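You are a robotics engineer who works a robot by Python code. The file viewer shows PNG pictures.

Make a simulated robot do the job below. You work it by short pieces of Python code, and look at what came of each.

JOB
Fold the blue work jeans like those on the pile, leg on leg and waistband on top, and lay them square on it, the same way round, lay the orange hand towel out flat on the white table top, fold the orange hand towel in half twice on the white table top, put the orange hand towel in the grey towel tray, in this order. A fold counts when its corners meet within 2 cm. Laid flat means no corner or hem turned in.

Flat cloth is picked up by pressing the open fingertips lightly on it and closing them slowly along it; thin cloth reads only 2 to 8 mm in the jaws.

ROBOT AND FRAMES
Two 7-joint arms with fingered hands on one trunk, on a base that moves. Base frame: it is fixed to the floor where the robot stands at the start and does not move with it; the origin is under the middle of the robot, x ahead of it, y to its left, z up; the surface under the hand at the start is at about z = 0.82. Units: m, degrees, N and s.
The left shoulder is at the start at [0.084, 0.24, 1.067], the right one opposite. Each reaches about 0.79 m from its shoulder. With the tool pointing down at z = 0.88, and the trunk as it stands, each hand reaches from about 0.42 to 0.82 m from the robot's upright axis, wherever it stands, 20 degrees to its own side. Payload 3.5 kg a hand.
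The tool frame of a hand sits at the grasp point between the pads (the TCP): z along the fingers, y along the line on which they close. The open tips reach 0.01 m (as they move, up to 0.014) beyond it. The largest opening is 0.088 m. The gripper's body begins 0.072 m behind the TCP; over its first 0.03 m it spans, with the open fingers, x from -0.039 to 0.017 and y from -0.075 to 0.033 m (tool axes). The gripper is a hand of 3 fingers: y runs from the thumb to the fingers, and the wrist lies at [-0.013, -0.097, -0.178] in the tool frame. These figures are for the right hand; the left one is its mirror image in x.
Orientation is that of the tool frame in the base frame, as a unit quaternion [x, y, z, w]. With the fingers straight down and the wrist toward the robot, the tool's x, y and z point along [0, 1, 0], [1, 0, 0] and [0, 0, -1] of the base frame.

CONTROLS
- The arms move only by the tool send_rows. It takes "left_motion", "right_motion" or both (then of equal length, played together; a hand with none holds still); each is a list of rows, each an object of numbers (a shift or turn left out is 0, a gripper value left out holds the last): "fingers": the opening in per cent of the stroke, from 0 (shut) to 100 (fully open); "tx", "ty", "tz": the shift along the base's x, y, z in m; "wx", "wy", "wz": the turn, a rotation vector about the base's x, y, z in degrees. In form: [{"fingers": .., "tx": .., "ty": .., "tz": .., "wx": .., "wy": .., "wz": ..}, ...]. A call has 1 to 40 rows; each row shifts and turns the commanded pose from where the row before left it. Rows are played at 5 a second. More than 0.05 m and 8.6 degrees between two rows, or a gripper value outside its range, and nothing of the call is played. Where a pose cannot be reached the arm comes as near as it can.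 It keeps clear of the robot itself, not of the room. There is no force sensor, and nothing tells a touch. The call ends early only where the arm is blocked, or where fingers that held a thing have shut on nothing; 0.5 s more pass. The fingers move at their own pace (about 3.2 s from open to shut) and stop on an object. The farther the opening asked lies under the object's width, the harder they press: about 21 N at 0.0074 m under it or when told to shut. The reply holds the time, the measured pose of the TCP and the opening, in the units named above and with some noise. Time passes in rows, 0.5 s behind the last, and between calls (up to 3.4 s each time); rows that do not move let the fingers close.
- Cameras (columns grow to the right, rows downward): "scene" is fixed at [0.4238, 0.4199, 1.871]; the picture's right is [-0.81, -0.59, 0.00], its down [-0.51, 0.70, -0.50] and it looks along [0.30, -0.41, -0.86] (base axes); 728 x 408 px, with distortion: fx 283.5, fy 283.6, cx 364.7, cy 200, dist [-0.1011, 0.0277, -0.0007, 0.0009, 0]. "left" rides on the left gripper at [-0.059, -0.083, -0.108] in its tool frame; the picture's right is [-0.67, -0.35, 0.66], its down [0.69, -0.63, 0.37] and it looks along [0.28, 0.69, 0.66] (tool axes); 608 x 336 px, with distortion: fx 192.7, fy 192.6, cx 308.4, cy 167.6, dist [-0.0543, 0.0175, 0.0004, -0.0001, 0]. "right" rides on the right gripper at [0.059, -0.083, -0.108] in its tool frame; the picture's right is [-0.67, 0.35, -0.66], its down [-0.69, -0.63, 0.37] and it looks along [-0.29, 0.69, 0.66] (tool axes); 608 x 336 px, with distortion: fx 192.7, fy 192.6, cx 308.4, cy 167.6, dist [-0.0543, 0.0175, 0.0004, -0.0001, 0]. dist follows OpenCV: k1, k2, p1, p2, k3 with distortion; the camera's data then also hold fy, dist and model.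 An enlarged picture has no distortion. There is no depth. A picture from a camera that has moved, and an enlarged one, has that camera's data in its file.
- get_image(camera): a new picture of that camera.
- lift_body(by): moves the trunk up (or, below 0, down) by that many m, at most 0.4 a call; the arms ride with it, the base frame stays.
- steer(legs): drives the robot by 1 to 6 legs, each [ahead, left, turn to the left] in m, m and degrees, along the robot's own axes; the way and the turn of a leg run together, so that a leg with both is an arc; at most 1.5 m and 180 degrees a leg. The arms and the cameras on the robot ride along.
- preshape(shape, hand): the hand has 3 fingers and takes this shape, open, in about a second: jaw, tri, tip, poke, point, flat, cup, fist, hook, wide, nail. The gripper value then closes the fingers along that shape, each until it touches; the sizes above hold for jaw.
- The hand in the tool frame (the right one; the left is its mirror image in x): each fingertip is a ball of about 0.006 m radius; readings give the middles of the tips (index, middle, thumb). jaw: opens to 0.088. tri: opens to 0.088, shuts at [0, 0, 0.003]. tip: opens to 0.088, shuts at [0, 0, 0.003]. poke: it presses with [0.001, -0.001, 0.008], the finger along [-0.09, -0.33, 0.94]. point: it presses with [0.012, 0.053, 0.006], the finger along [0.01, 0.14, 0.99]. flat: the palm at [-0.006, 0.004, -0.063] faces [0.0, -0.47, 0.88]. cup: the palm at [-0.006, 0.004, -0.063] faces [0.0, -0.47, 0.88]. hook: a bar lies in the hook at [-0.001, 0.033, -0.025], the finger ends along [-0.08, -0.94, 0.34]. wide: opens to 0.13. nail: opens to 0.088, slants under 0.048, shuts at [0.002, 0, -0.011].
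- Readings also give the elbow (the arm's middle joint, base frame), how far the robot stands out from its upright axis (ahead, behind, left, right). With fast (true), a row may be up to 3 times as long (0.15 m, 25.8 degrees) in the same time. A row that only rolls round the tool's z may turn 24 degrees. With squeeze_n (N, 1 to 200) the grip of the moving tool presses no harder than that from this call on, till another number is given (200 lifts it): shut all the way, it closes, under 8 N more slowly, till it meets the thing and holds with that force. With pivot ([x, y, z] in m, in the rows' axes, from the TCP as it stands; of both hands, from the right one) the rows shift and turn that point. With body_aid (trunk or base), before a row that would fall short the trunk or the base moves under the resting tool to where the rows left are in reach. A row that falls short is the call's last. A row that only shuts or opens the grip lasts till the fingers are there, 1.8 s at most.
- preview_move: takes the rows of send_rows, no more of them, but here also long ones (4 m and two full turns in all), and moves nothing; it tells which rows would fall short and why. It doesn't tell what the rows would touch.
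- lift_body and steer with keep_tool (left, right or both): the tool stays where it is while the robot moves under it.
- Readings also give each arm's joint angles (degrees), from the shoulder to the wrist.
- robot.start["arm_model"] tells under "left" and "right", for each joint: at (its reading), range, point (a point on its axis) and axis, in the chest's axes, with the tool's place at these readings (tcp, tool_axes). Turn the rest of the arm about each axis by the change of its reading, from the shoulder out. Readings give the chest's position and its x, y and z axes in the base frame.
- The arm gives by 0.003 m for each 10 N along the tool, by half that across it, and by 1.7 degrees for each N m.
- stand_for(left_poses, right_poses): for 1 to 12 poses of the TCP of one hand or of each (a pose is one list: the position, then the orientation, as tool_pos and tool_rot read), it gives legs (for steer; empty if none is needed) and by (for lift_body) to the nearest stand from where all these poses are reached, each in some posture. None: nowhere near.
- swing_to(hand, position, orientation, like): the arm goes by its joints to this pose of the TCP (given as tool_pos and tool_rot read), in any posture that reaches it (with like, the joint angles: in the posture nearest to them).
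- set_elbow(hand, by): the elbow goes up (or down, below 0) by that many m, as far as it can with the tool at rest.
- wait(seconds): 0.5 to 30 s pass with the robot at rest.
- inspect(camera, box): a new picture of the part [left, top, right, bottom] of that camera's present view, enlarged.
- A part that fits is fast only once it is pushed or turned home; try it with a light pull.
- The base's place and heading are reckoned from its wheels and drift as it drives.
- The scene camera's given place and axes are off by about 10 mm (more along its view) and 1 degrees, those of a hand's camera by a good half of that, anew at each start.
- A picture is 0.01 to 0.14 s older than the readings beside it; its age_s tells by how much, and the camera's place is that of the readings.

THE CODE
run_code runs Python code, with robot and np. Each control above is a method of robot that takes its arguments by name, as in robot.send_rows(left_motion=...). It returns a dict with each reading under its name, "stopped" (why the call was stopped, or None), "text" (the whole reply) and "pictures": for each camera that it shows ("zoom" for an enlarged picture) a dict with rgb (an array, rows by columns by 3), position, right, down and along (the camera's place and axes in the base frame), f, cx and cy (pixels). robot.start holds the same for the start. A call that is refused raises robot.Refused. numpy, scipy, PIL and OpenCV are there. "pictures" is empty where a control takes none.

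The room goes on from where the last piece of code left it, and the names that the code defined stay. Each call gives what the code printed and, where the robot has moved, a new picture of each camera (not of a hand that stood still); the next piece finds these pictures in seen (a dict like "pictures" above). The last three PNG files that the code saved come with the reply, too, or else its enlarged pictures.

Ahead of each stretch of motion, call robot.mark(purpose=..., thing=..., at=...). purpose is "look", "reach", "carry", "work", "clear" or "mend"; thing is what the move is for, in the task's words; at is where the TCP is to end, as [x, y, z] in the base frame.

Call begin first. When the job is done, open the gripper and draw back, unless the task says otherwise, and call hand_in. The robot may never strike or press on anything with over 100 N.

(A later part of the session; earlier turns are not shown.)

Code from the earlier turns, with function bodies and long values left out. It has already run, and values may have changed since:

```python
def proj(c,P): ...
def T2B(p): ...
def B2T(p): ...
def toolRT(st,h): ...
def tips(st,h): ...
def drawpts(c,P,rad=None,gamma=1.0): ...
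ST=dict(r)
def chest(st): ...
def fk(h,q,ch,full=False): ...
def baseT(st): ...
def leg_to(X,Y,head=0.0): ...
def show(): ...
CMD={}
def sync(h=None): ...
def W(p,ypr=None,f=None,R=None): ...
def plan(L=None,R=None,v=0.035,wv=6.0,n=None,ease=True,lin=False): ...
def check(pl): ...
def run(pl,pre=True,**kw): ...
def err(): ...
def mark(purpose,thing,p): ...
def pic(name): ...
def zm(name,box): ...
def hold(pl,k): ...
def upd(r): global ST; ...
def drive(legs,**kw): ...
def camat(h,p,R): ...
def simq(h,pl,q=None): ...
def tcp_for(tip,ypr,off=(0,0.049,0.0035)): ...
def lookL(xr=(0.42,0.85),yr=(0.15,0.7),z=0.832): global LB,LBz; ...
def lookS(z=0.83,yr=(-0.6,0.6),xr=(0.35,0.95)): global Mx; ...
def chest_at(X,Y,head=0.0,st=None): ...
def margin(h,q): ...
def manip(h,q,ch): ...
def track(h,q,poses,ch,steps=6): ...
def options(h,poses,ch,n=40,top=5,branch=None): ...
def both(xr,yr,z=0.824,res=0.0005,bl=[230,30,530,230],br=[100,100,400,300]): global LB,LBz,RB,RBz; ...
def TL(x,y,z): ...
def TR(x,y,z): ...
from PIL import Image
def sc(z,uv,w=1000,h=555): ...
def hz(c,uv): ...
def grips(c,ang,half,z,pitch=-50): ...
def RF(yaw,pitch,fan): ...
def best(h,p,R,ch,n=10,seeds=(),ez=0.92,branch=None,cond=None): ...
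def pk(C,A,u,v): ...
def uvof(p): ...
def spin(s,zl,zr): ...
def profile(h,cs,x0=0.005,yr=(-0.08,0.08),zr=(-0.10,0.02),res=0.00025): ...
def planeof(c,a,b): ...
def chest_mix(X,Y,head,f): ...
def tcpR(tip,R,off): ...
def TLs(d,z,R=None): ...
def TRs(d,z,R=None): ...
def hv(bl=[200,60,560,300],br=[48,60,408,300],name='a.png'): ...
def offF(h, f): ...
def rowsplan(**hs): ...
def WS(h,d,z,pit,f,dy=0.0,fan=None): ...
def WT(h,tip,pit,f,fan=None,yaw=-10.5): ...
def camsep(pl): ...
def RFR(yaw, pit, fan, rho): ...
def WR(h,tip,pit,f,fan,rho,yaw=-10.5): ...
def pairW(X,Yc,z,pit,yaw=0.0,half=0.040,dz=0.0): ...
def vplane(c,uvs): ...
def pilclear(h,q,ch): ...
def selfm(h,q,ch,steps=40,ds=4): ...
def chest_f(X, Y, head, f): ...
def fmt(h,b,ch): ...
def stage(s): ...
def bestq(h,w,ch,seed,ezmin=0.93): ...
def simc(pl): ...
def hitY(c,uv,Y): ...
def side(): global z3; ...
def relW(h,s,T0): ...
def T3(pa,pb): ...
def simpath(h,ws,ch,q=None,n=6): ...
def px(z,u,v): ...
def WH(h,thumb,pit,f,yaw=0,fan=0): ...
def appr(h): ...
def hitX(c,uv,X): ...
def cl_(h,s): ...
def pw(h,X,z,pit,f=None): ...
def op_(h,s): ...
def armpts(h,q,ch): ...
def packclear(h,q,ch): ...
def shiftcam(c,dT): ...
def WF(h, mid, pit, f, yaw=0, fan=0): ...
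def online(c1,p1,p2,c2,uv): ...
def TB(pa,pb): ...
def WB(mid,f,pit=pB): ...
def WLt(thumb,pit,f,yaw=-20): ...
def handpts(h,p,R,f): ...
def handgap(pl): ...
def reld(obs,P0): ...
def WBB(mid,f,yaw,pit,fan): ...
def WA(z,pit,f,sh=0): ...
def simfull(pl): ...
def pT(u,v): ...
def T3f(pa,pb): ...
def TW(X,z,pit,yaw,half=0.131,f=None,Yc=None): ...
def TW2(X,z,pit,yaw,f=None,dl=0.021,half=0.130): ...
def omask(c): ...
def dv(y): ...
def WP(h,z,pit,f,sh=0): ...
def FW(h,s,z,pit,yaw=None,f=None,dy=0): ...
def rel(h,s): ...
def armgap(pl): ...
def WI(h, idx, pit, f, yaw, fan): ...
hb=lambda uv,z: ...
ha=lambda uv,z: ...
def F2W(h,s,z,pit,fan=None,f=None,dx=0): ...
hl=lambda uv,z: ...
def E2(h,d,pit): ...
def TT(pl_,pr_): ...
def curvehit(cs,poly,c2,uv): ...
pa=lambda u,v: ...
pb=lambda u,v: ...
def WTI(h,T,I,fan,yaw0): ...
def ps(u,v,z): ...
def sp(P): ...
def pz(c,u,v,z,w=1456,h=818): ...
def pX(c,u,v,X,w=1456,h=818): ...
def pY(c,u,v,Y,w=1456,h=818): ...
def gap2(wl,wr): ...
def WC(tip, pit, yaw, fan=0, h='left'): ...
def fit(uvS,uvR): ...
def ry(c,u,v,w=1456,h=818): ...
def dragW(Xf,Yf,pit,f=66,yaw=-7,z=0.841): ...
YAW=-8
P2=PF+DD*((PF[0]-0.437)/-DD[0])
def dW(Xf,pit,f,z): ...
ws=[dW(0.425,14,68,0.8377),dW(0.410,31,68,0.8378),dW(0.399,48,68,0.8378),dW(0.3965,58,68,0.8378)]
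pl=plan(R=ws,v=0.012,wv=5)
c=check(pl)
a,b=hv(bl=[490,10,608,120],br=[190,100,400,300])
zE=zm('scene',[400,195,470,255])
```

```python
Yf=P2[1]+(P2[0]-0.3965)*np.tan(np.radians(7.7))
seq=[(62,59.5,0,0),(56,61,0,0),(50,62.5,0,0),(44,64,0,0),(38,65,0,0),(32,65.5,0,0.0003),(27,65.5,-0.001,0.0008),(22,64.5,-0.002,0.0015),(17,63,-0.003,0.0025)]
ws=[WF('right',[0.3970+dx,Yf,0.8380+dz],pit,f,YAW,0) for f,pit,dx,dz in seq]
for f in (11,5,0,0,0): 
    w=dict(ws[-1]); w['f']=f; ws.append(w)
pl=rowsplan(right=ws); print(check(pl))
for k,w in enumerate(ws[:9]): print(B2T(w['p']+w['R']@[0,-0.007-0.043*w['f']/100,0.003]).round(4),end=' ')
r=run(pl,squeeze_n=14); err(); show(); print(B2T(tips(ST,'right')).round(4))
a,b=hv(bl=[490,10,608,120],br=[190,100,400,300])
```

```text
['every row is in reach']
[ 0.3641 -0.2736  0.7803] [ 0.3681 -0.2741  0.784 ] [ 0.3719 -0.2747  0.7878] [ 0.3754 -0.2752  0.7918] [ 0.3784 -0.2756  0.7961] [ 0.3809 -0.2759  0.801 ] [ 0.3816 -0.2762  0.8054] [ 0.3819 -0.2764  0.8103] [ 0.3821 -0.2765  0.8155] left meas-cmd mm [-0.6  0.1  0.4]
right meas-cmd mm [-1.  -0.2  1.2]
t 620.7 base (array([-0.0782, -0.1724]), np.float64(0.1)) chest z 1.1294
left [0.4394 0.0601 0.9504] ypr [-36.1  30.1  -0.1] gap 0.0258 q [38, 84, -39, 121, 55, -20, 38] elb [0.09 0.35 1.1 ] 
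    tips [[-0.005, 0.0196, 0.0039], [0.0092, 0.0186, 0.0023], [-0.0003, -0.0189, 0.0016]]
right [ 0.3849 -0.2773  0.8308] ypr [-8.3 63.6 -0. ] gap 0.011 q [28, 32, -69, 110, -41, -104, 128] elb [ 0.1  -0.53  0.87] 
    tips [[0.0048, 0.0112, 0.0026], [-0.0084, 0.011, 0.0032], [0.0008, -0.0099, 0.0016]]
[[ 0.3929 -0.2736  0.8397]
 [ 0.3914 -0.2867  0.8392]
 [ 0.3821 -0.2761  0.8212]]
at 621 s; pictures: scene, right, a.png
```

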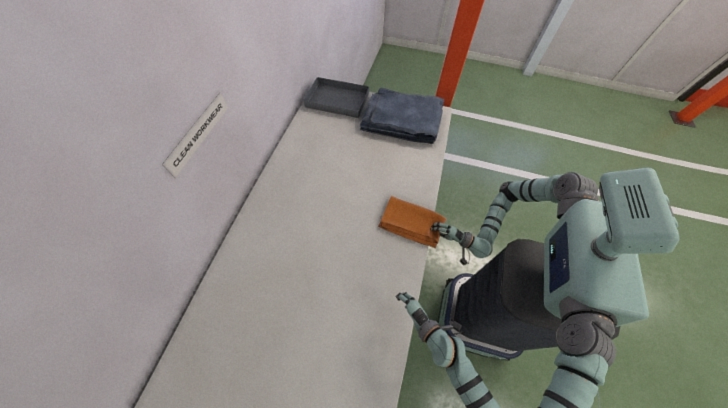

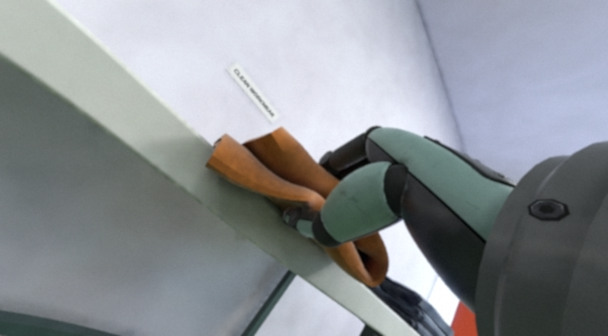

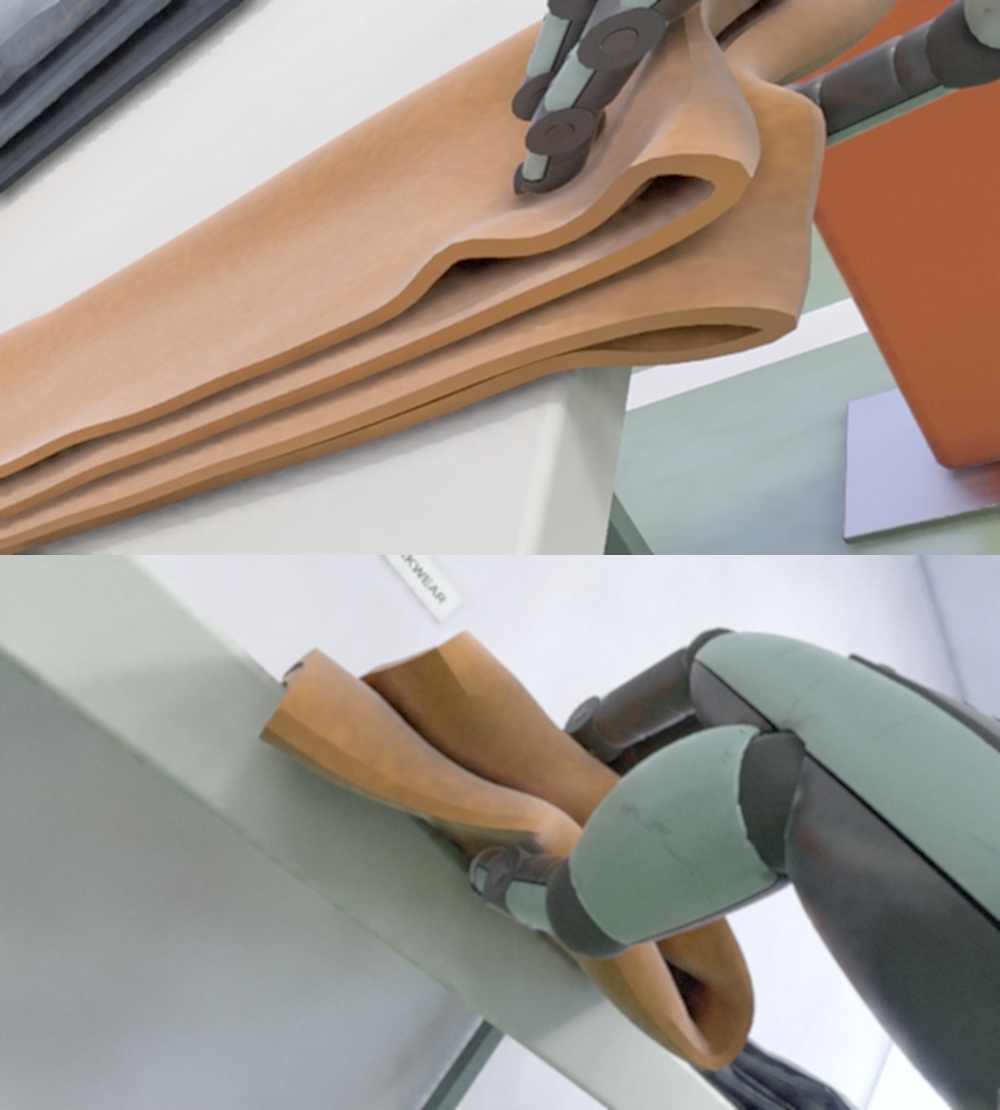

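```python
p0=B2T(CMD['right'][0])
ws=[W(p0+[0.0,0,0.025],R=RF(-8,61,0),f=0),W([0.405,-0.280,0.92],R=RF(-8,54,0),f=0),W([0.46,-0.287,1.00],R=RF(-7,50,0),f=0),W([0.52,-0.295,1.06],R=RF(-5,50,0),f=0),W([0.545,-0.30,1.105],R=RF(-4,50,0),f=0)]
pl=plan(R=ws,v=0.022,wv=4); print(len(pl['right']['rows']),check(pl)); simfull(pl)
mark('carry','orange hand towel',B2T(ws[-1]['p'])); r=run(pl); show()
zE=zm('scene',[370,160,470,240]); drawpts(zE,[],gamma=0.6).resize((1456,818),Image.LANCZOS).save('b.png')
```

```text
17 ['every row is in reach']
right maxerr 0.0001 minmargin 15 maxdq 6 tabl 0.165 pack 0.321
     [29, 32, -68, 111, -39, -103, 126] [0.1, -0.53, 0.87]
     [32, 34, -62, 123, -25, -104, 113] [0.12, -0.54, 0.89]
     [37, 33, -52, 129, -10, -105, 102] [0.15, -0.53, 0.9]
     [45, 33, -42, 127, 4, -105, 95] [0.19, -0.53, 0.93]
     [53, 35, -37, 121, 12, -99, 91] [0.22, -0.53, 0.96]
     [60, 37, -34, 115, 20, -96, 87] [0.24, -0.53, 1.0]
     [61, 37, -33, 115, 21, -96, 86] [0.24, -0.53, 1.0]
t 624.7 base (array([-0.0782, -0.1724]), np.float64(0.1)) chest z 1.1292
left [0.4397 0.0599 0.9504] ypr [-36.1  30.1  -0.1] gap 0.0258 q [38, 84, -39, 122, 55, -20, 39] elb [0.09 0.35 1.1 ] 
    tips [[-0.005, 0.0196, 0.0039], [0.0092, 0.0186, 0.0023], [-0.0003, -0.0189, 0.0016]]
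right [ 0.5446 -0.2999  1.1049] ypr [-4.3 50.4  0.1] gap 0.0108 q [61, 38, -33, 116, 21, -97, 87] elb [ 0.25 -0.53  1.  ] 
    tips [[0.0054, 0.0098, 0.0023], [-0.0088, 0.0099, 0.0024], [0.0008, -0.0099, 0.0016]]
at 626 s; pictures: scene, right, b.png
```

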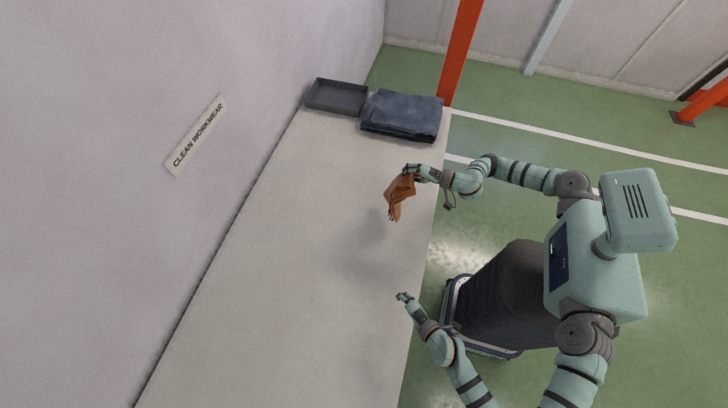

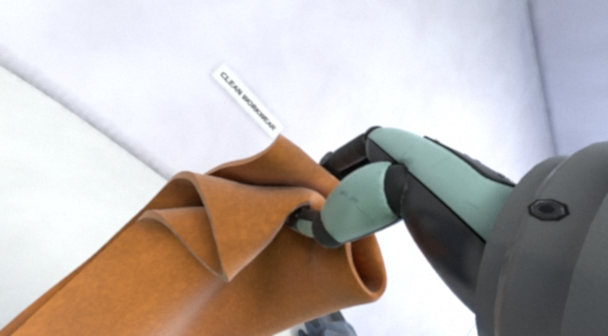

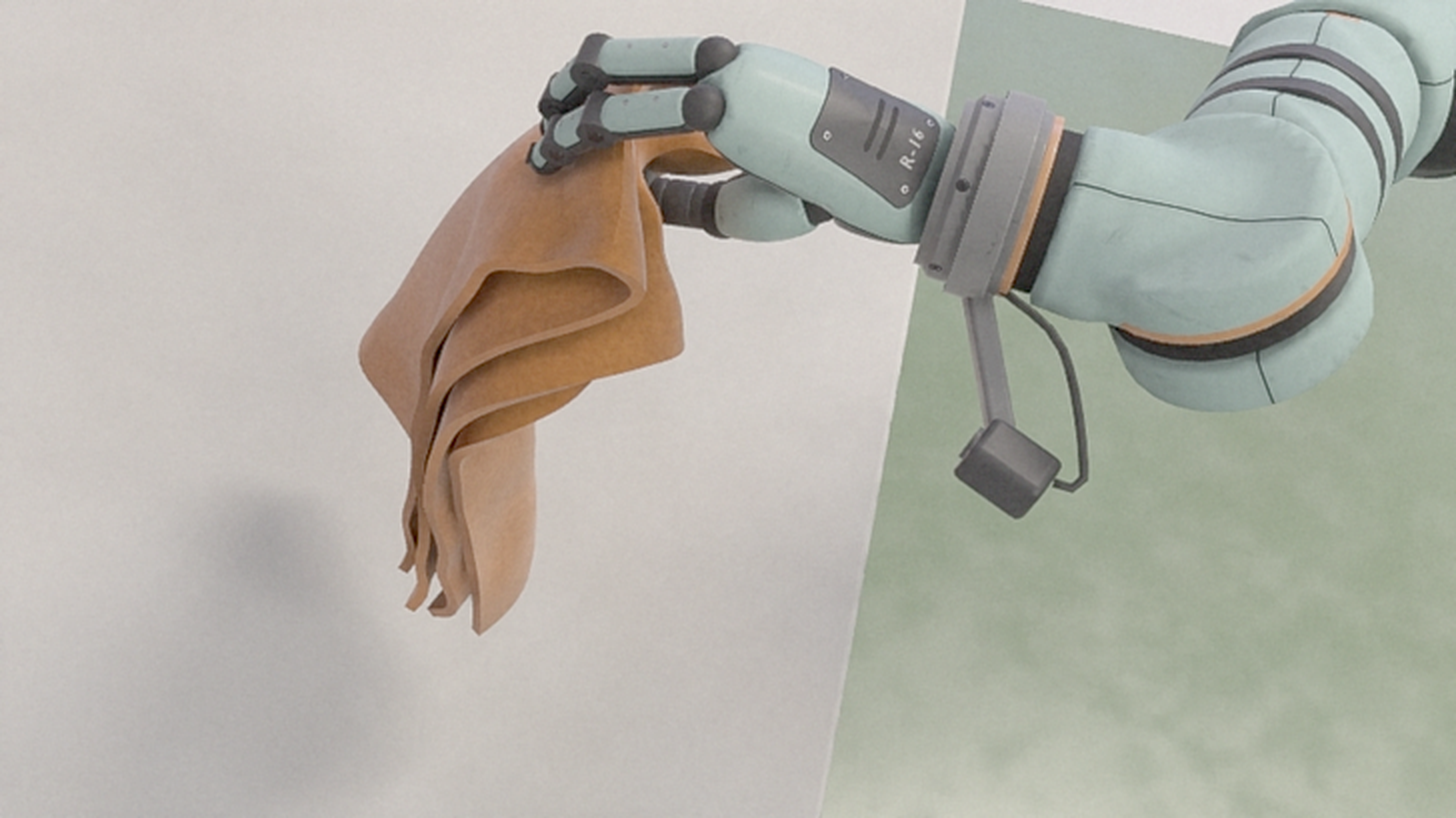

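```python
cl=pic('left'); print(proj(cl,T2B([0.56,-0.3,1.1])),proj(cl,T2B([0.58,-0.3,0.9])))
Image.fromarray(cl['rgb']).save('c.png')
a=zm('left',[330,0,490,100]); drawpts(a,[],gamma=0.6).resize((1456,818),Image.LANCZOS).save('a.png')
cr=pic('right'); drawpts(cr,[],gamma=0.6).resize((1216,672),Image.LANCZOS).save('b.png')
```

```text
[330.90634404 -13.48055682] [393.8946502   73.56455149]
at 626 s; pictures: c.png, a.png, b.png
```

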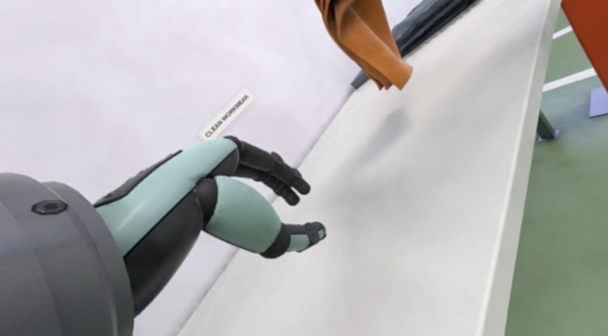

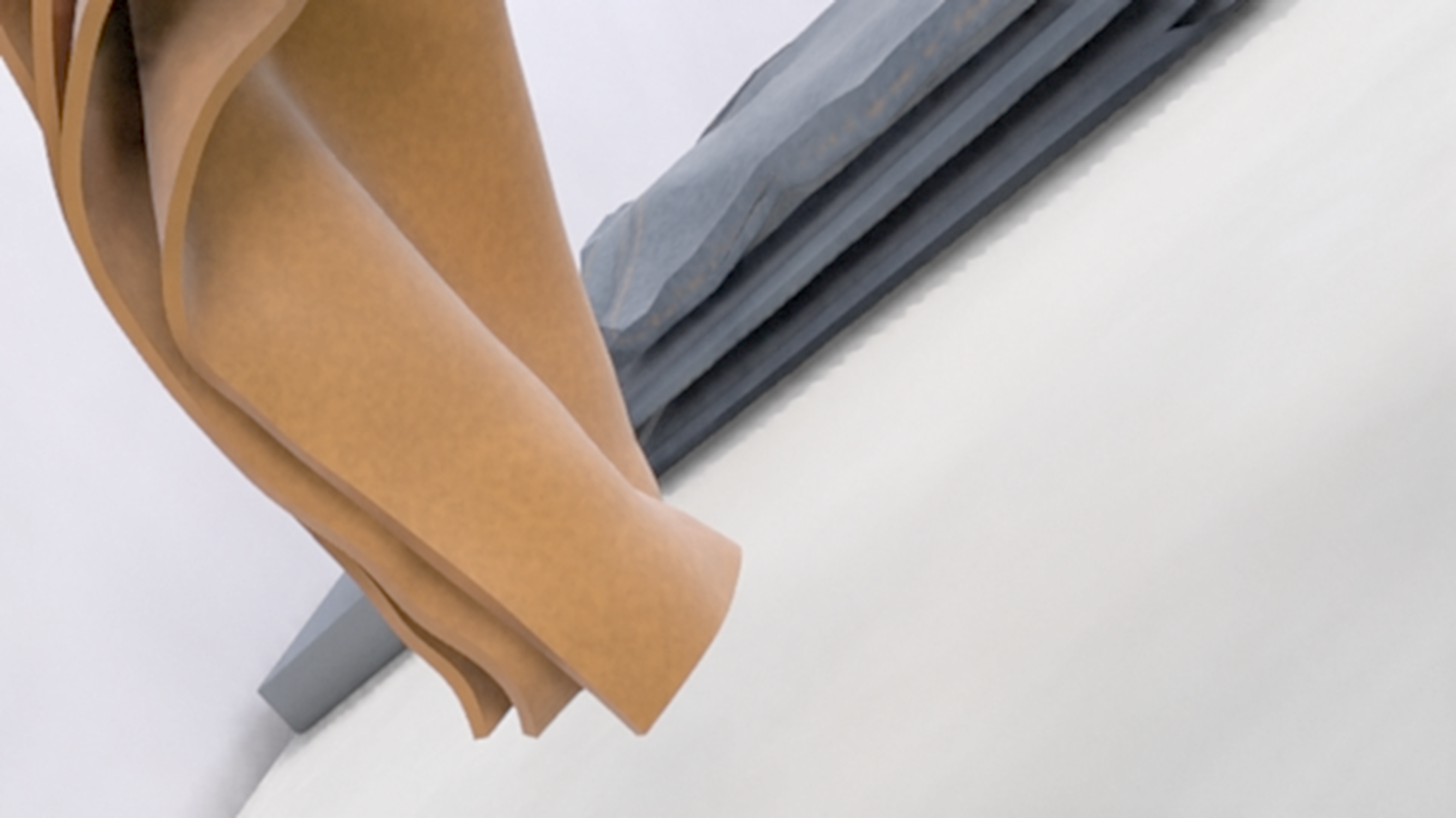

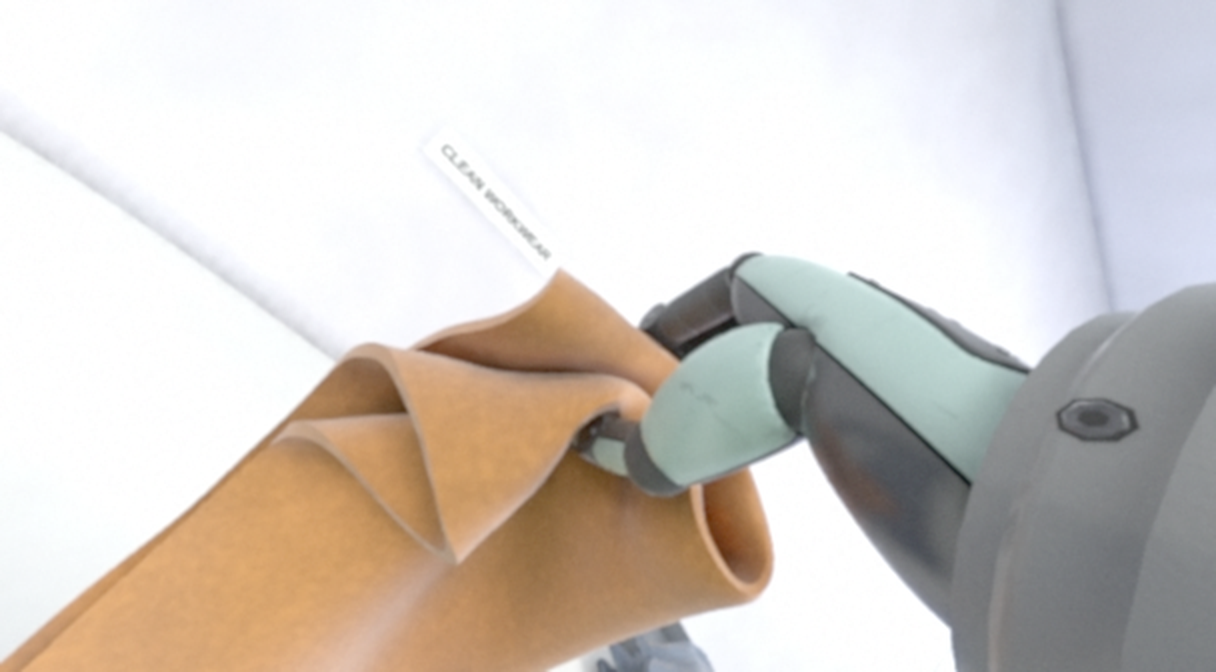

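```python
def trT(r1,r2):
    A=np.zeros((3,3));bb=np.zeros(3)
    for p,d in (r1,r2):
        M=np.eye(3)-np.outer(d,d);A+=M;bb+=M@p
    x=np.linalg.solve(A,bb); return x,np.linalg.norm(np.cross(x-r1[0],r1[1]))*2
def spx(c,P,w=1456,h=818):
    H,Wd=c['rgb'].shape[:2]; u,v=proj(c,T2B(P)); return round(u*w/Wd),round(v*h/H)
tp=B2T(tips(ST,'right')); print(tp.round(4),[spx(zE,t) for t in tp])
ri=ry(zE,548,160); so2=tp[0]-(ri[0]+ri[1]*((tp[0]-ri[0])@ri[1])); print('scene shift',so2.round(4))
def rs(c,u,v,sh): p,d=ry(c,u,v); return p+sh,d
P0=B2T(toolRT(ST,'right')[0])
for nm,l,s in [('L1',(640,735),(480,632)),('L2',(533,737),(432,610)),('L3',(480,738),(410,608)),('bulge',(742,550),(530,575))]:
    x,e=trT(ry(a,*l),rs(zE,*s,so2)); print(nm,(x-P0).round(3),round(e,4))
for nm,r_,s in [('bot near corner',(455,560),(682,352)),('flip',(560,270),(640,300))]:
    x,e=trT(ry(cr,*r_,1216,672),rs(zE,*s,so2)); print(nm,(x-P0).round(3),round(e,4))
p,d=rs(zE,360,350,so2); print('spine bottom',[( (p+d*(z-p[2])/d[2])-P0).round(3).tolist() for z in (0.89,0.91,0.93,0.95)])
```

```text
[[ 0.553  -0.2951  1.111 ]
 [ 0.5521 -0.3093  1.111 ]
 [ 0.5396 -0.2987  1.0963]] [(562, 200), (573, 166), (599, 226)]
scene shift [-0.0073  0.0092 -0.0068]
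L1 [-0.003  0.065 -0.219] 0.0052
L2 [ 0.016  0.068 -0.204] 0.0052
L3 [ 0.023  0.074 -0.195] 0.0043
bulge [-0.022  0.037 -0.208] 0.0088
bot near corner [-0.049  0.028 -0.046] 0.0047
flip [-0.03   0.055  0.019] 0.0052
spine bottom [[0.067, -0.045, -0.215], [0.065, -0.033, -0.195], [0.064, -0.02, -0.175], [0.062, -0.008, -0.155]]
at 626 s; pictures: none, as the robot has not moved
```

```python
PIL=(0.42,0.53,-1.25,-1.12)
zB=zm('scene',[420,200,620,380]); drawpts(zB,[],gamma=0.5).resize((1456,818),Image.LANCZOS).save('b.png')
def arcpath(leg,n=12):
    p,h=baseT(ST); out=[]
    for t in np.linspace(0,1,n+1):
        th=np.radians(leg[2])*t
        V=np.array([[np.sin(th),-(1-np.cos(th))],[(1-np.cos(th)),np.sin(th)]])/np.radians(leg[2])
        d=V@np.array(leg[:2]); c,s=np.cos(np.radians(h)),np.sin(np.radians(h))
        out.append((p[0]+c*d[0]-s*d[1],p[1]+s*d[0]+c*d[1],h+leg[2]*t))
    return out
def skirtX(X,hd): 
    t=np.radians(hd); return X+max(x*np.cos(t)-y*np.sin(t) for x,y in [(0.13,-0.10),(0.13,0.10),(-0.2,-0.10)])+0.06
for B in [(0.155,-0.72,48),(0.16,-0.73,57)]:
    leg=leg_to(*B); print(B,np.round(leg,3),[(round(x,2),round(y,2),round(skirtX(x,h),3)) for x,y,h in arcpath(leg)][5:])
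    ch=chest_at(*B); q0=np.array(ST['right_joint angles']); Pn,Rn=fk('right',q0,ch)[:2]; print('start',B2T(Pn).round(3))
    ws=[W([0.82,-0.46,1.12],R=RF(30,42,0)),W([1.02,-0.70,1.12],R=RF(8,34,0)),W([1.09,-0.90,1.11],R=RF(-5,30,0)),W([1.12,-0.90,1.04],R=RF(-5,30,0)),W([1.07,-0.90,0.96],R=RF(0,22,0)),W([1.0,-0.90,0.90],R=RF(0,12,0)),W([0.94,-0.90,0.86],R=RF(0,5,0))]
    for o in simpath('right',ws,ch,n=10): print('   ',o[0].astype(int).tolist(),o[2],'m',o[4],'pil',o[6],'e',o[8],'pack',round(packclear('right',o[0],ch),3))
```

```text
(0.155, -0.72, 48) [-1.00e-02 -6.13e-01  4.79e+01] [(np.float64(-0.04), np.float64(-0.42), np.float64(0.178)), (np.float64(-0.02), np.float64(-0.47), np.float64(0.2)), (np.float64(0.0), np.float64(-0.52), np.float64(0.224)), (np.float64(0.03), np.float64(-0.56), np.float64(0.25)), (np.float64(0.05), np.float64(-0.6), np.float64(0.279)), (np.float64(0.09), np.float64(-0.65), np.float64(0.309)), (np.float64(0.12), np.float64(-0.68), np.float64(0.342)), (np.float64(0.16), np.float64(-0.72), np.float64(0.376))]
start [ 0.666 -0.347  1.108]
    [55, 56, -18, 110, 38, -94, 81] [ 0.67 -0.81  1.04] m 33 pil 0.293 e 0.0 pack 0.139
    [40, 77, -1, 82, 48, -74, 66] [ 0.66 -0.93  1.09] m 61 pil 0.225 e 0.0 pack 0.19
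    [34, 86, 6, 54, 56, -58, 45] [ 0.65 -0.96  1.12] m 51 pil 0.197 e 0.0 pack 0.221
    [42, 78, -1, 40, 49, -45, 37] [ 0.66 -0.92  1.1 ] m 37 pil 0.227 e 0.0 pack 0.198
    [18, 78, 7, 56, 59, -47, 42] [ 0.63 -0.98  1.07] m 54 pil 0.173 e 0.0001 pack 0.168
    [-1, 78, 13, 73, 64, -56, 54] [ 0.6  -1.02  1.06] m 65 pil 0.122 e 0.0001 pack 0.13
    [-13, 76, 18, 84, 66, -61, 62] [ 0.58 -1.05  1.06] m 53 pil 0.085 e 0.0001 pack 0.088
(0.16, -0.73, 57) [-0.06  -0.629 56.9  ] [(np.float64(-0.05), np.float64(-0.43), np.float64(0.171)), (np.float64(-0.03), np.float64(-0.48), np.float64(0.192)), (np.float64(-0.01), np.float64(-0.53), np.float64(0.216)), (np.float64(0.02), np.float64(-0.57), np.float64(0.243)), (np.float64(0.05), np.float64(-0.62), np.float64(0.273)), (np.float64(0.08), np.float64(-0.66), np.float64(0.305)), (np.float64(0.12), np.float64(-0.7), np.float64(0.339)), (np.float64(0.16), np.float64(-0.73), np.float64(0.375))]
start [ 0.606 -0.281  1.108]
    [42, 63, -5, 117, 41, -99, 84] [ 0.69 -0.81  1.03] m 26 pil 0.31 e 0.0 pack 0.132
    [15, 78, 26, 88, 49, -77, 64] [ 0.67 -0.92  1.08] m 56 pil 0.235 e 0.0 pack 0.175
    [5, 82, 43, 59, 52, -64, 41] [ 0.66 -0.95  1.1 ] m 57 pil 0.21 e 0.0 pack 0.198
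    [13, 78, 32, 48, 47, -50, 36] [ 0.67 -0.93  1.08] m 46 pil 0.23 e 0.0002 pack 0.176
    [-2, 70, 40, 62, 54, -55, 36] [ 0.64 -0.97  1.04] m 60 pil 0.186 e 0.0001 pack 0.136
    [-12, 62, 43, 78, 59, -67, 45] [ 0.6  -1.    1.01] m 53 pil 0.138 e 0.0001 pack 0.106
    [-19, 56, 44, 89, 62, -75, 52] [ 0.57 -1.02  0.99] m 46 pil 0.103 e 0.0001 pack 0.088
at 626 s; pictures: b.png
```

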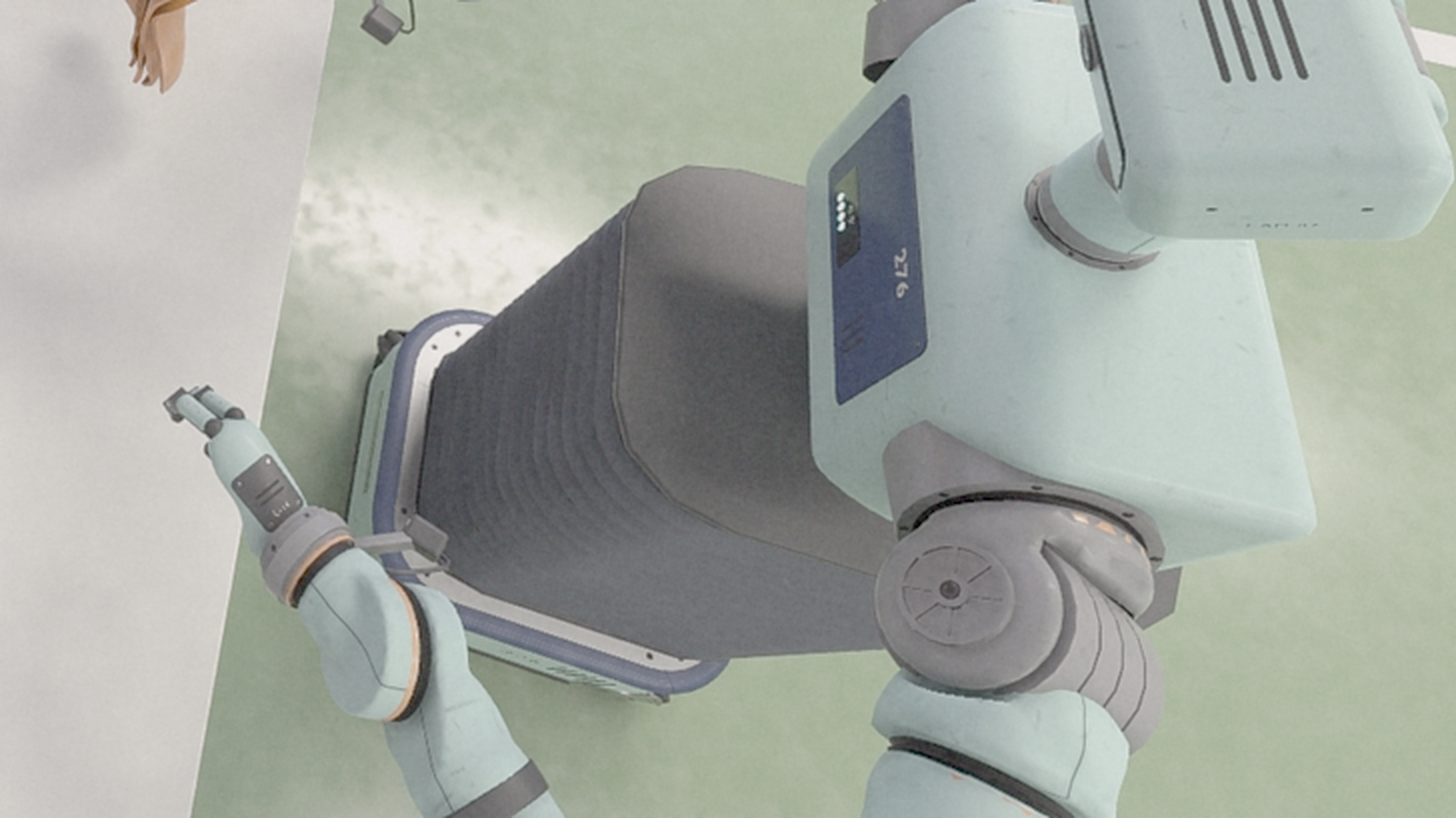

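```python
for z in (0.78,0.80,0.82,0.84):
    print(z,[(pz(zB,*uv,z)[:2]-[-0.0782+0.005,-0.1724-0.013]).round(3).tolist() for uv in [(688,166),(640,188),(625,215),(612,385),(625,445),(665,497),(725,527)]])
print('bellows foot',[(pz(zB,*uv,0.30)[:2]-[-0.0782+0.005,-0.1724-0.013]).round(3).tolist() for uv in [(432,375),(418,520),(455,575)]])
B=(0.153,-0.685,52)
leg=leg_to(*B); print(np.round(leg,3),max(skirtX(x,h) for x,y,h in arcpath(leg)))
ch=chest_at(*B)
for o in simpath('right',ws[:3]+[W([1.135,-0.90,1.04],R=RF(-5,32,0))]+ws[4:],ch,n=10): print('   ',o[0].astype(int).tolist(),o[2],'m',o[4],'pil',o[6],'e',o[8],'pack',round(packclear('right',o[0],ch),3))
```

```text
0.78 [[0.099, -0.174], [0.145, -0.138], [0.159, -0.105], [0.168, 0.065], [0.156, 0.115], [0.122, 0.15], [0.072, 0.161]]
0.8 [[0.109, -0.163], [0.154, -0.127], [0.168, -0.095], [0.177, 0.071], [0.165, 0.121], [0.131, 0.155], [0.082, 0.166]]
0.82 [[0.118, -0.152], [0.163, -0.117], [0.176, -0.085], [0.185, 0.078], [0.173, 0.126], [0.14, 0.16], [0.092, 0.171]]
0.84 [[0.128, -0.141], [0.172, -0.106], [0.185, -0.076], [0.193, 0.085], [0.182, 0.132], [0.149, 0.165], [0.102, 0.176]]
bellows foot [[0.198, -0.047], [0.198, 0.134], [0.149, 0.184]]
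[-1.80e-02 -5.82e-01  5.19e+01] 0.371874420140289
    [42, 65, -6, 118, 43, -94, 82] [ 0.67 -0.81  1.04] m 25 pil 0.319 e 0.0 pack 0.14
    [20, 81, 19, 85, 52, -71, 61] [ 0.65 -0.91  1.09] m 59 pil 0.24 e 0.0 pack 0.191
    [17, 86, 28, 50, 58, -56, 35] [ 0.65 -0.92  1.12] m 48 pil 0.228 e 0.0001 pack 0.217
    [42, 80, 12, 24, 53, -35, 13] [ 0.67 -0.86  1.11] m 21 pil 0.288 e 0.0 pack 0.209
    [6, 76, 26, 53, 63, -47, 29] [ 0.63 -0.94  1.06] m 51 pil 0.204 e 0.0 pack 0.16
    [-11, 70, 33, 70, 65, -58, 42] [ 0.59 -0.98  1.04] m 55 pil 0.149 e 0.0001 pack 0.128
    [-20, 65, 36, 82, 67, -64, 49] [ 0.56 -1.01  1.03] m 45 pil 0.113 e 0.0001 pack 0.088
at 626 s; pictures: none, as the robot has not moved
```

```python
B=(0.162,-0.69,52); leg=leg_to(*B)
mark('carry','orange hand towel',[1.10,-0.90,1.10])
r=drive([leg]); print(r['stopped']); print(r['text'][:300]); sync(); show()
```

```text
None
clock: 629.6
left_tool_pos: [0.3508, -0.0262, 0.9511]
left_tool_rot: [0.451, 0.854, 0.23, 0.121]
left_finger_gap: 0.0258
left_shape: jaw
left_fingertips: [[-0.005, 0.0196, 0.0039], [0.0092, 0.0186, 0.0023], [-0.0003, -0.0189, 0.0016]]
left_joint angles: [38.2, 84.2, -38.7, 121.4, 54.8, -20.1, 38.7]

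t 629.6 base (array([ 0.1614, -0.6917]), np.float64(50.6)) chest z 1.1292
left [ 0.3202 -0.1457  0.9511] ypr [14.1 30.1  0. ] gap 0.0258 q [38, 84, -39, 121, 55, -20, 39] elb [-0.13 -0.23  1.1 ] 
    tips [[-0.005, 0.0196, 0.0039], [0.0092, 0.0186, 0.0023], [-0.0003, -0.0189, 0.0016]]
right [ 0.6643 -0.2953  1.1046] ypr [46.  50.4  0.2] gap 0.0108 q [61, 38, -33, 116, 21, -97, 87] elb [ 0.65 -0.67  1.  ] 
    tips [[0.0054, 0.0098, 0.0023], [-0.0087, 0.0089, 0.0029], [0.0037, -0.0099, 0.0018]]
at 630 s; pictures: scene, right, left
```

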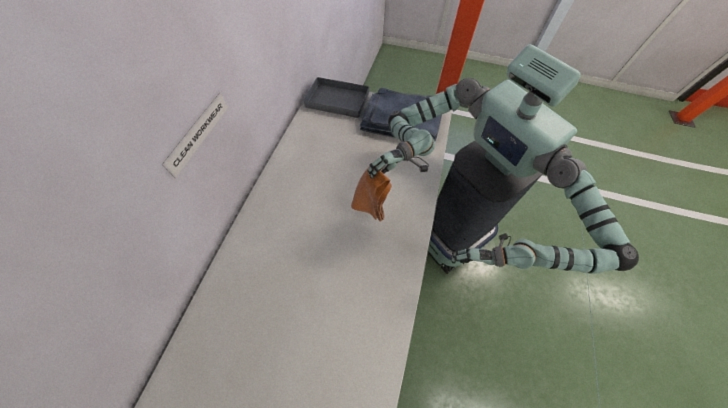

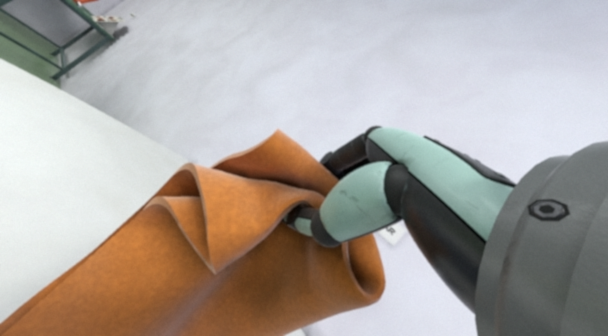

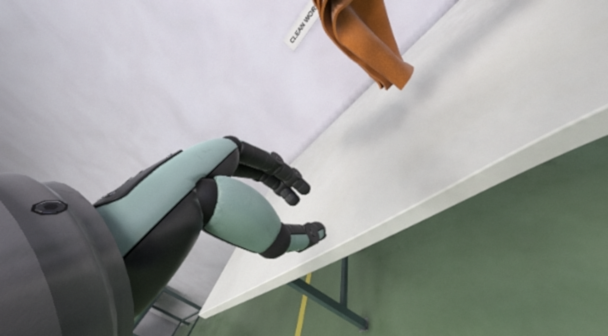

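```python
cl=pic('left'); drawpts(cl,[],gamma=0.7).resize((1216,672),Image.LANCZOS).save('a.png')
zE=zm('scene',[330,140,430,230]); drawpts(zE,[T2B(t) for t in B2T(tips(ST,'right'))],gamma=0.6).resize((1456,818),Image.LANCZOS).save('b.png')
zB=zm('scene',[410,130,540,240]); drawpts(zB,[],gamma=0.5).resize((1456,818),Image.LANCZOS).save('c.png')
```

```text
at 633 s; pictures: a.png, b.png, c.png
```

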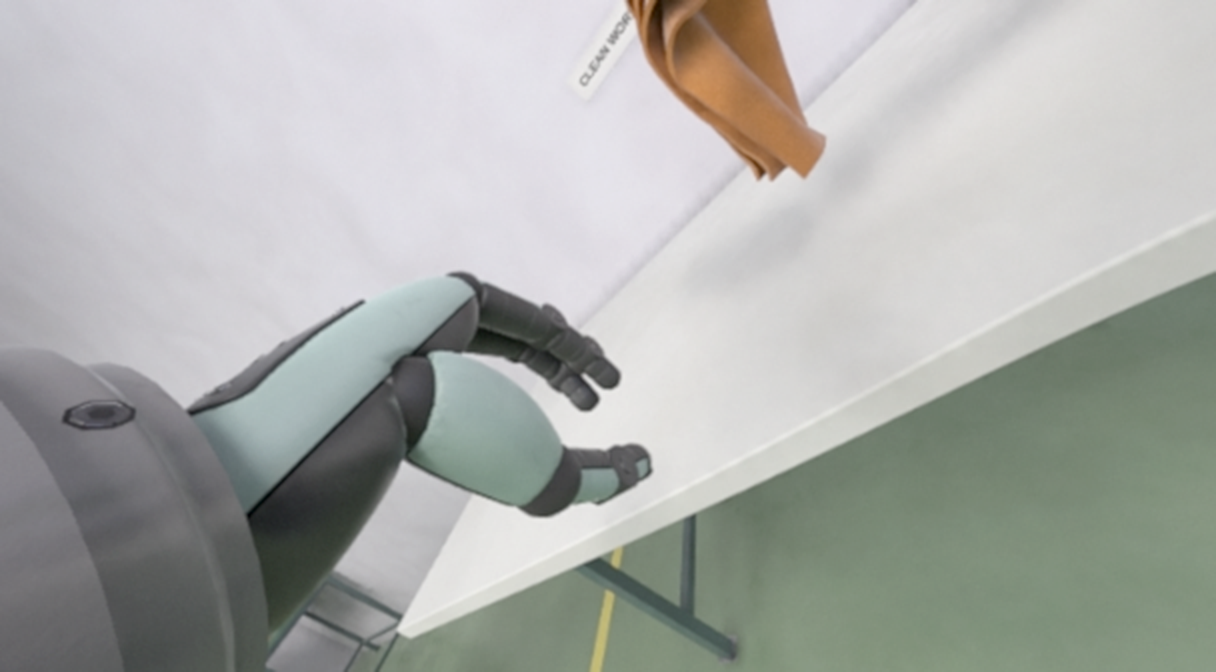

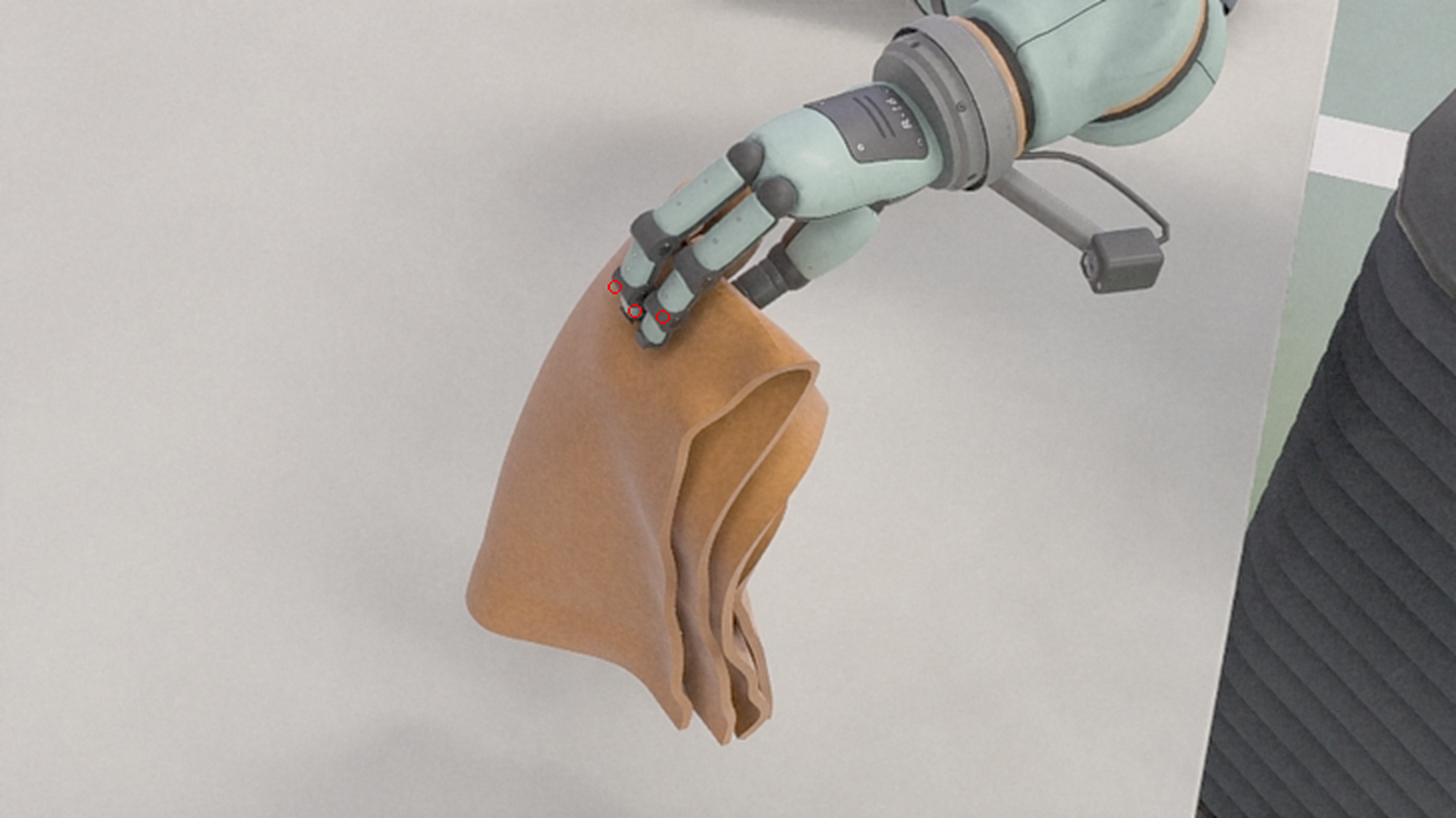

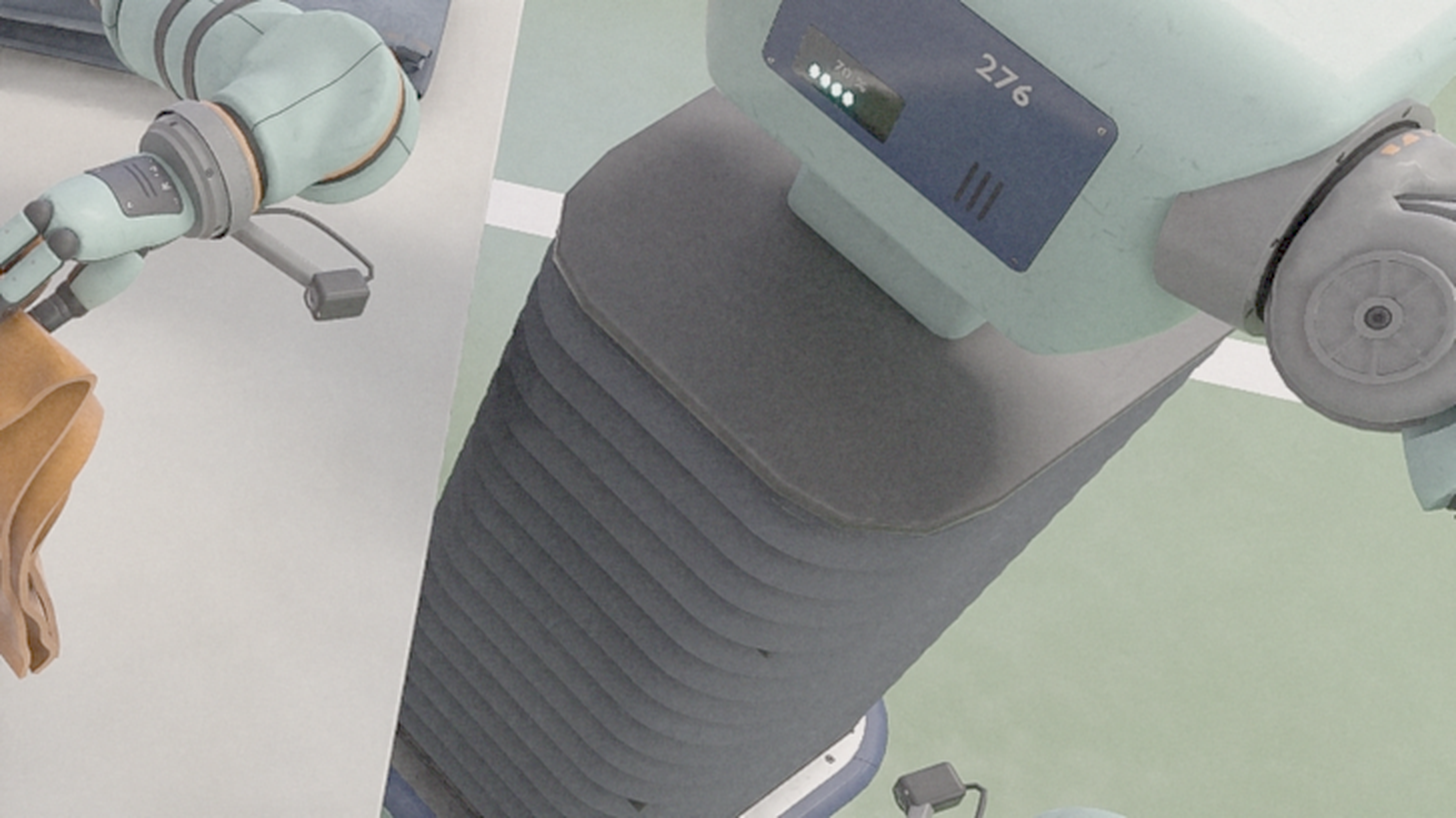

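```python
print('front',[pz(cl,u,v,0.8165,1216,672)[:2].tolist() for u,v in [(1200,218),(1000,326),(800,428),(600,533),(400,630)]])
print('back',[pz(cl,u,v,0.8175,1216,672)[:2].tolist() for u,v in [(915,3),(820,95),(700,212),(590,318)]])
print('skirt',pz(zB,556,240,0.82),'edge',pz(zB,480,255,0.8175))
tp=B2T(tips(ST,'right')); ri=ry(zE,657,332); print('scene shift',(tp[0]-(ri[0]+ri[1]*((tp[0]-ri[0])@ri[1]))).round(4))
ch=chest(ST)
ws=[W([0.83,-0.45,1.125],R=RF(30,42,0),f=0),W([1.0,-0.68,1.13],R=RF(8,30,0),f=0),W([1.045,-0.885,1.125],R=RF(-5,22,0),f=0)]
pl=plan(R=ws,v=0.035,wv=4); print(len(pl['right']['rows']),check(pl)); simfull(pl); print(simc(pl)[::4])
```

```text
front [[0.4128, -0.3415], [0.408, -0.269], [0.4104, -0.152], [0.4068, 0.0586], [0.4047, 0.6011]]
back [[1.2114, -0.6022], [1.214, -0.4049], [1.2086, -0.0633], [1.2235, 0.3945]]
skirt [ 0.3481 -0.6668  0.82  ] edge [ 0.3944 -0.6433  0.8175]
scene shift [ 0.009  -0.0039  0.004 ]
23 ['every row is in reach']
right maxerr 0.0001 minmargin 27 maxdq 5 tabl 0.187 pack 0.114
     [61, 39, -33, 116, 22, -97, 87] [0.65, -0.68, 1.0]
     [55, 52, -20, 117, 34, -98, 84] [0.68, -0.75, 1.02]
     [46, 65, -7, 113, 45, -95, 81] [0.69, -0.82, 1.05]
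     [37, 75, 4, 100, 52, -88, 74] [0.68, -0.88, 1.08]
     [26, 82, 16, 87, 59, -84, 66] [0.67, -0.92, 1.1]
     [14, 84, 33, 72, 64, -82, 52] [0.65, -0.95, 1.11]
     [12, 84, 37, 68, 64, -82, 48] [0.65, -0.96, 1.11]
[(np.float64(0.336), 28, np.float64(0.0001)), (np.float64(0.334), 27, np.float64(0.0)), (np.float64(0.309), 31, np.float64(0.0)), (np.float64(0.272), 44, np.float64(0.0)), (np.float64(0.237), 57, np.float64(0.0)), (np.float64(0.208), 63, np.float64(0.0))]
at 633 s; pictures: scene
```

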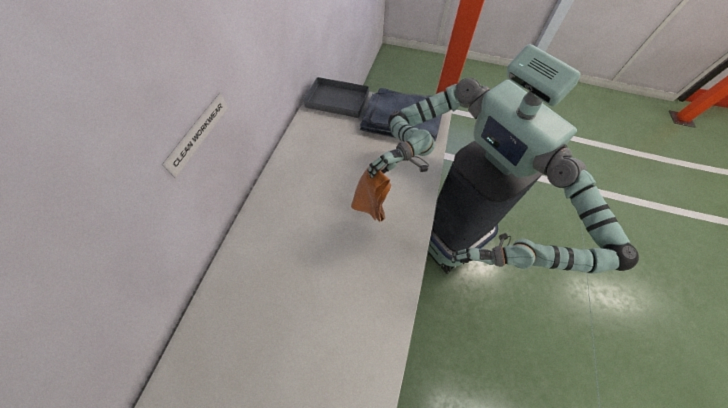

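```python
ws=[W([0.83,-0.45,1.125],R=RF(30,42,0),f=0),W([1.005,-0.68,1.13],R=RF(8,30,0),f=0),W([1.06,-0.90,1.12],R=RF(-5,20,0),f=0)]
pl=plan(R=ws,v=0.035,wv=4); r=run(pl); show()
z3=zm('scene',[280,30,400,125]); drawpts(z3,[T2B(t) for t in B2T(tips(ST,'right'))],gamma=0.55).resize((1456,818),Image.LANCZOS).save('b.png')
cr=pic('right'); drawpts(cr,[],gamma=0.7).resize((1216,672),Image.LANCZOS).save('a.png')
```

```text
t 638.5 base (array([ 0.1636, -0.6916]), np.float64(50.3)) chest z 1.129
left [ 0.3191 -0.1449  0.9507] ypr [14.1 30.2 -0.1] gap 0.0258 q [38, 84, -39, 121, 55, -20, 39] elb [-0.13 -0.23  1.1 ] 
    tips [[-0.005, 0.0196, 0.0039], [0.0092, 0.0186, 0.0023], [-0.0003, -0.0189, 0.0016]]
right [ 1.0585 -0.8984  1.1206] ypr [-4.9 20.  -0.1] gap 0.0099 q [18, 86, 33, 58, 66, -79, 41] elb [ 0.65 -0.94  1.12] 
    tips [[0.0055, 0.0091, 0.0027], [-0.0087, 0.0089, 0.0029], [0.0, -0.0107, 0.0024]]
at 640 s; pictures: scene, right, b.png, a.png
```

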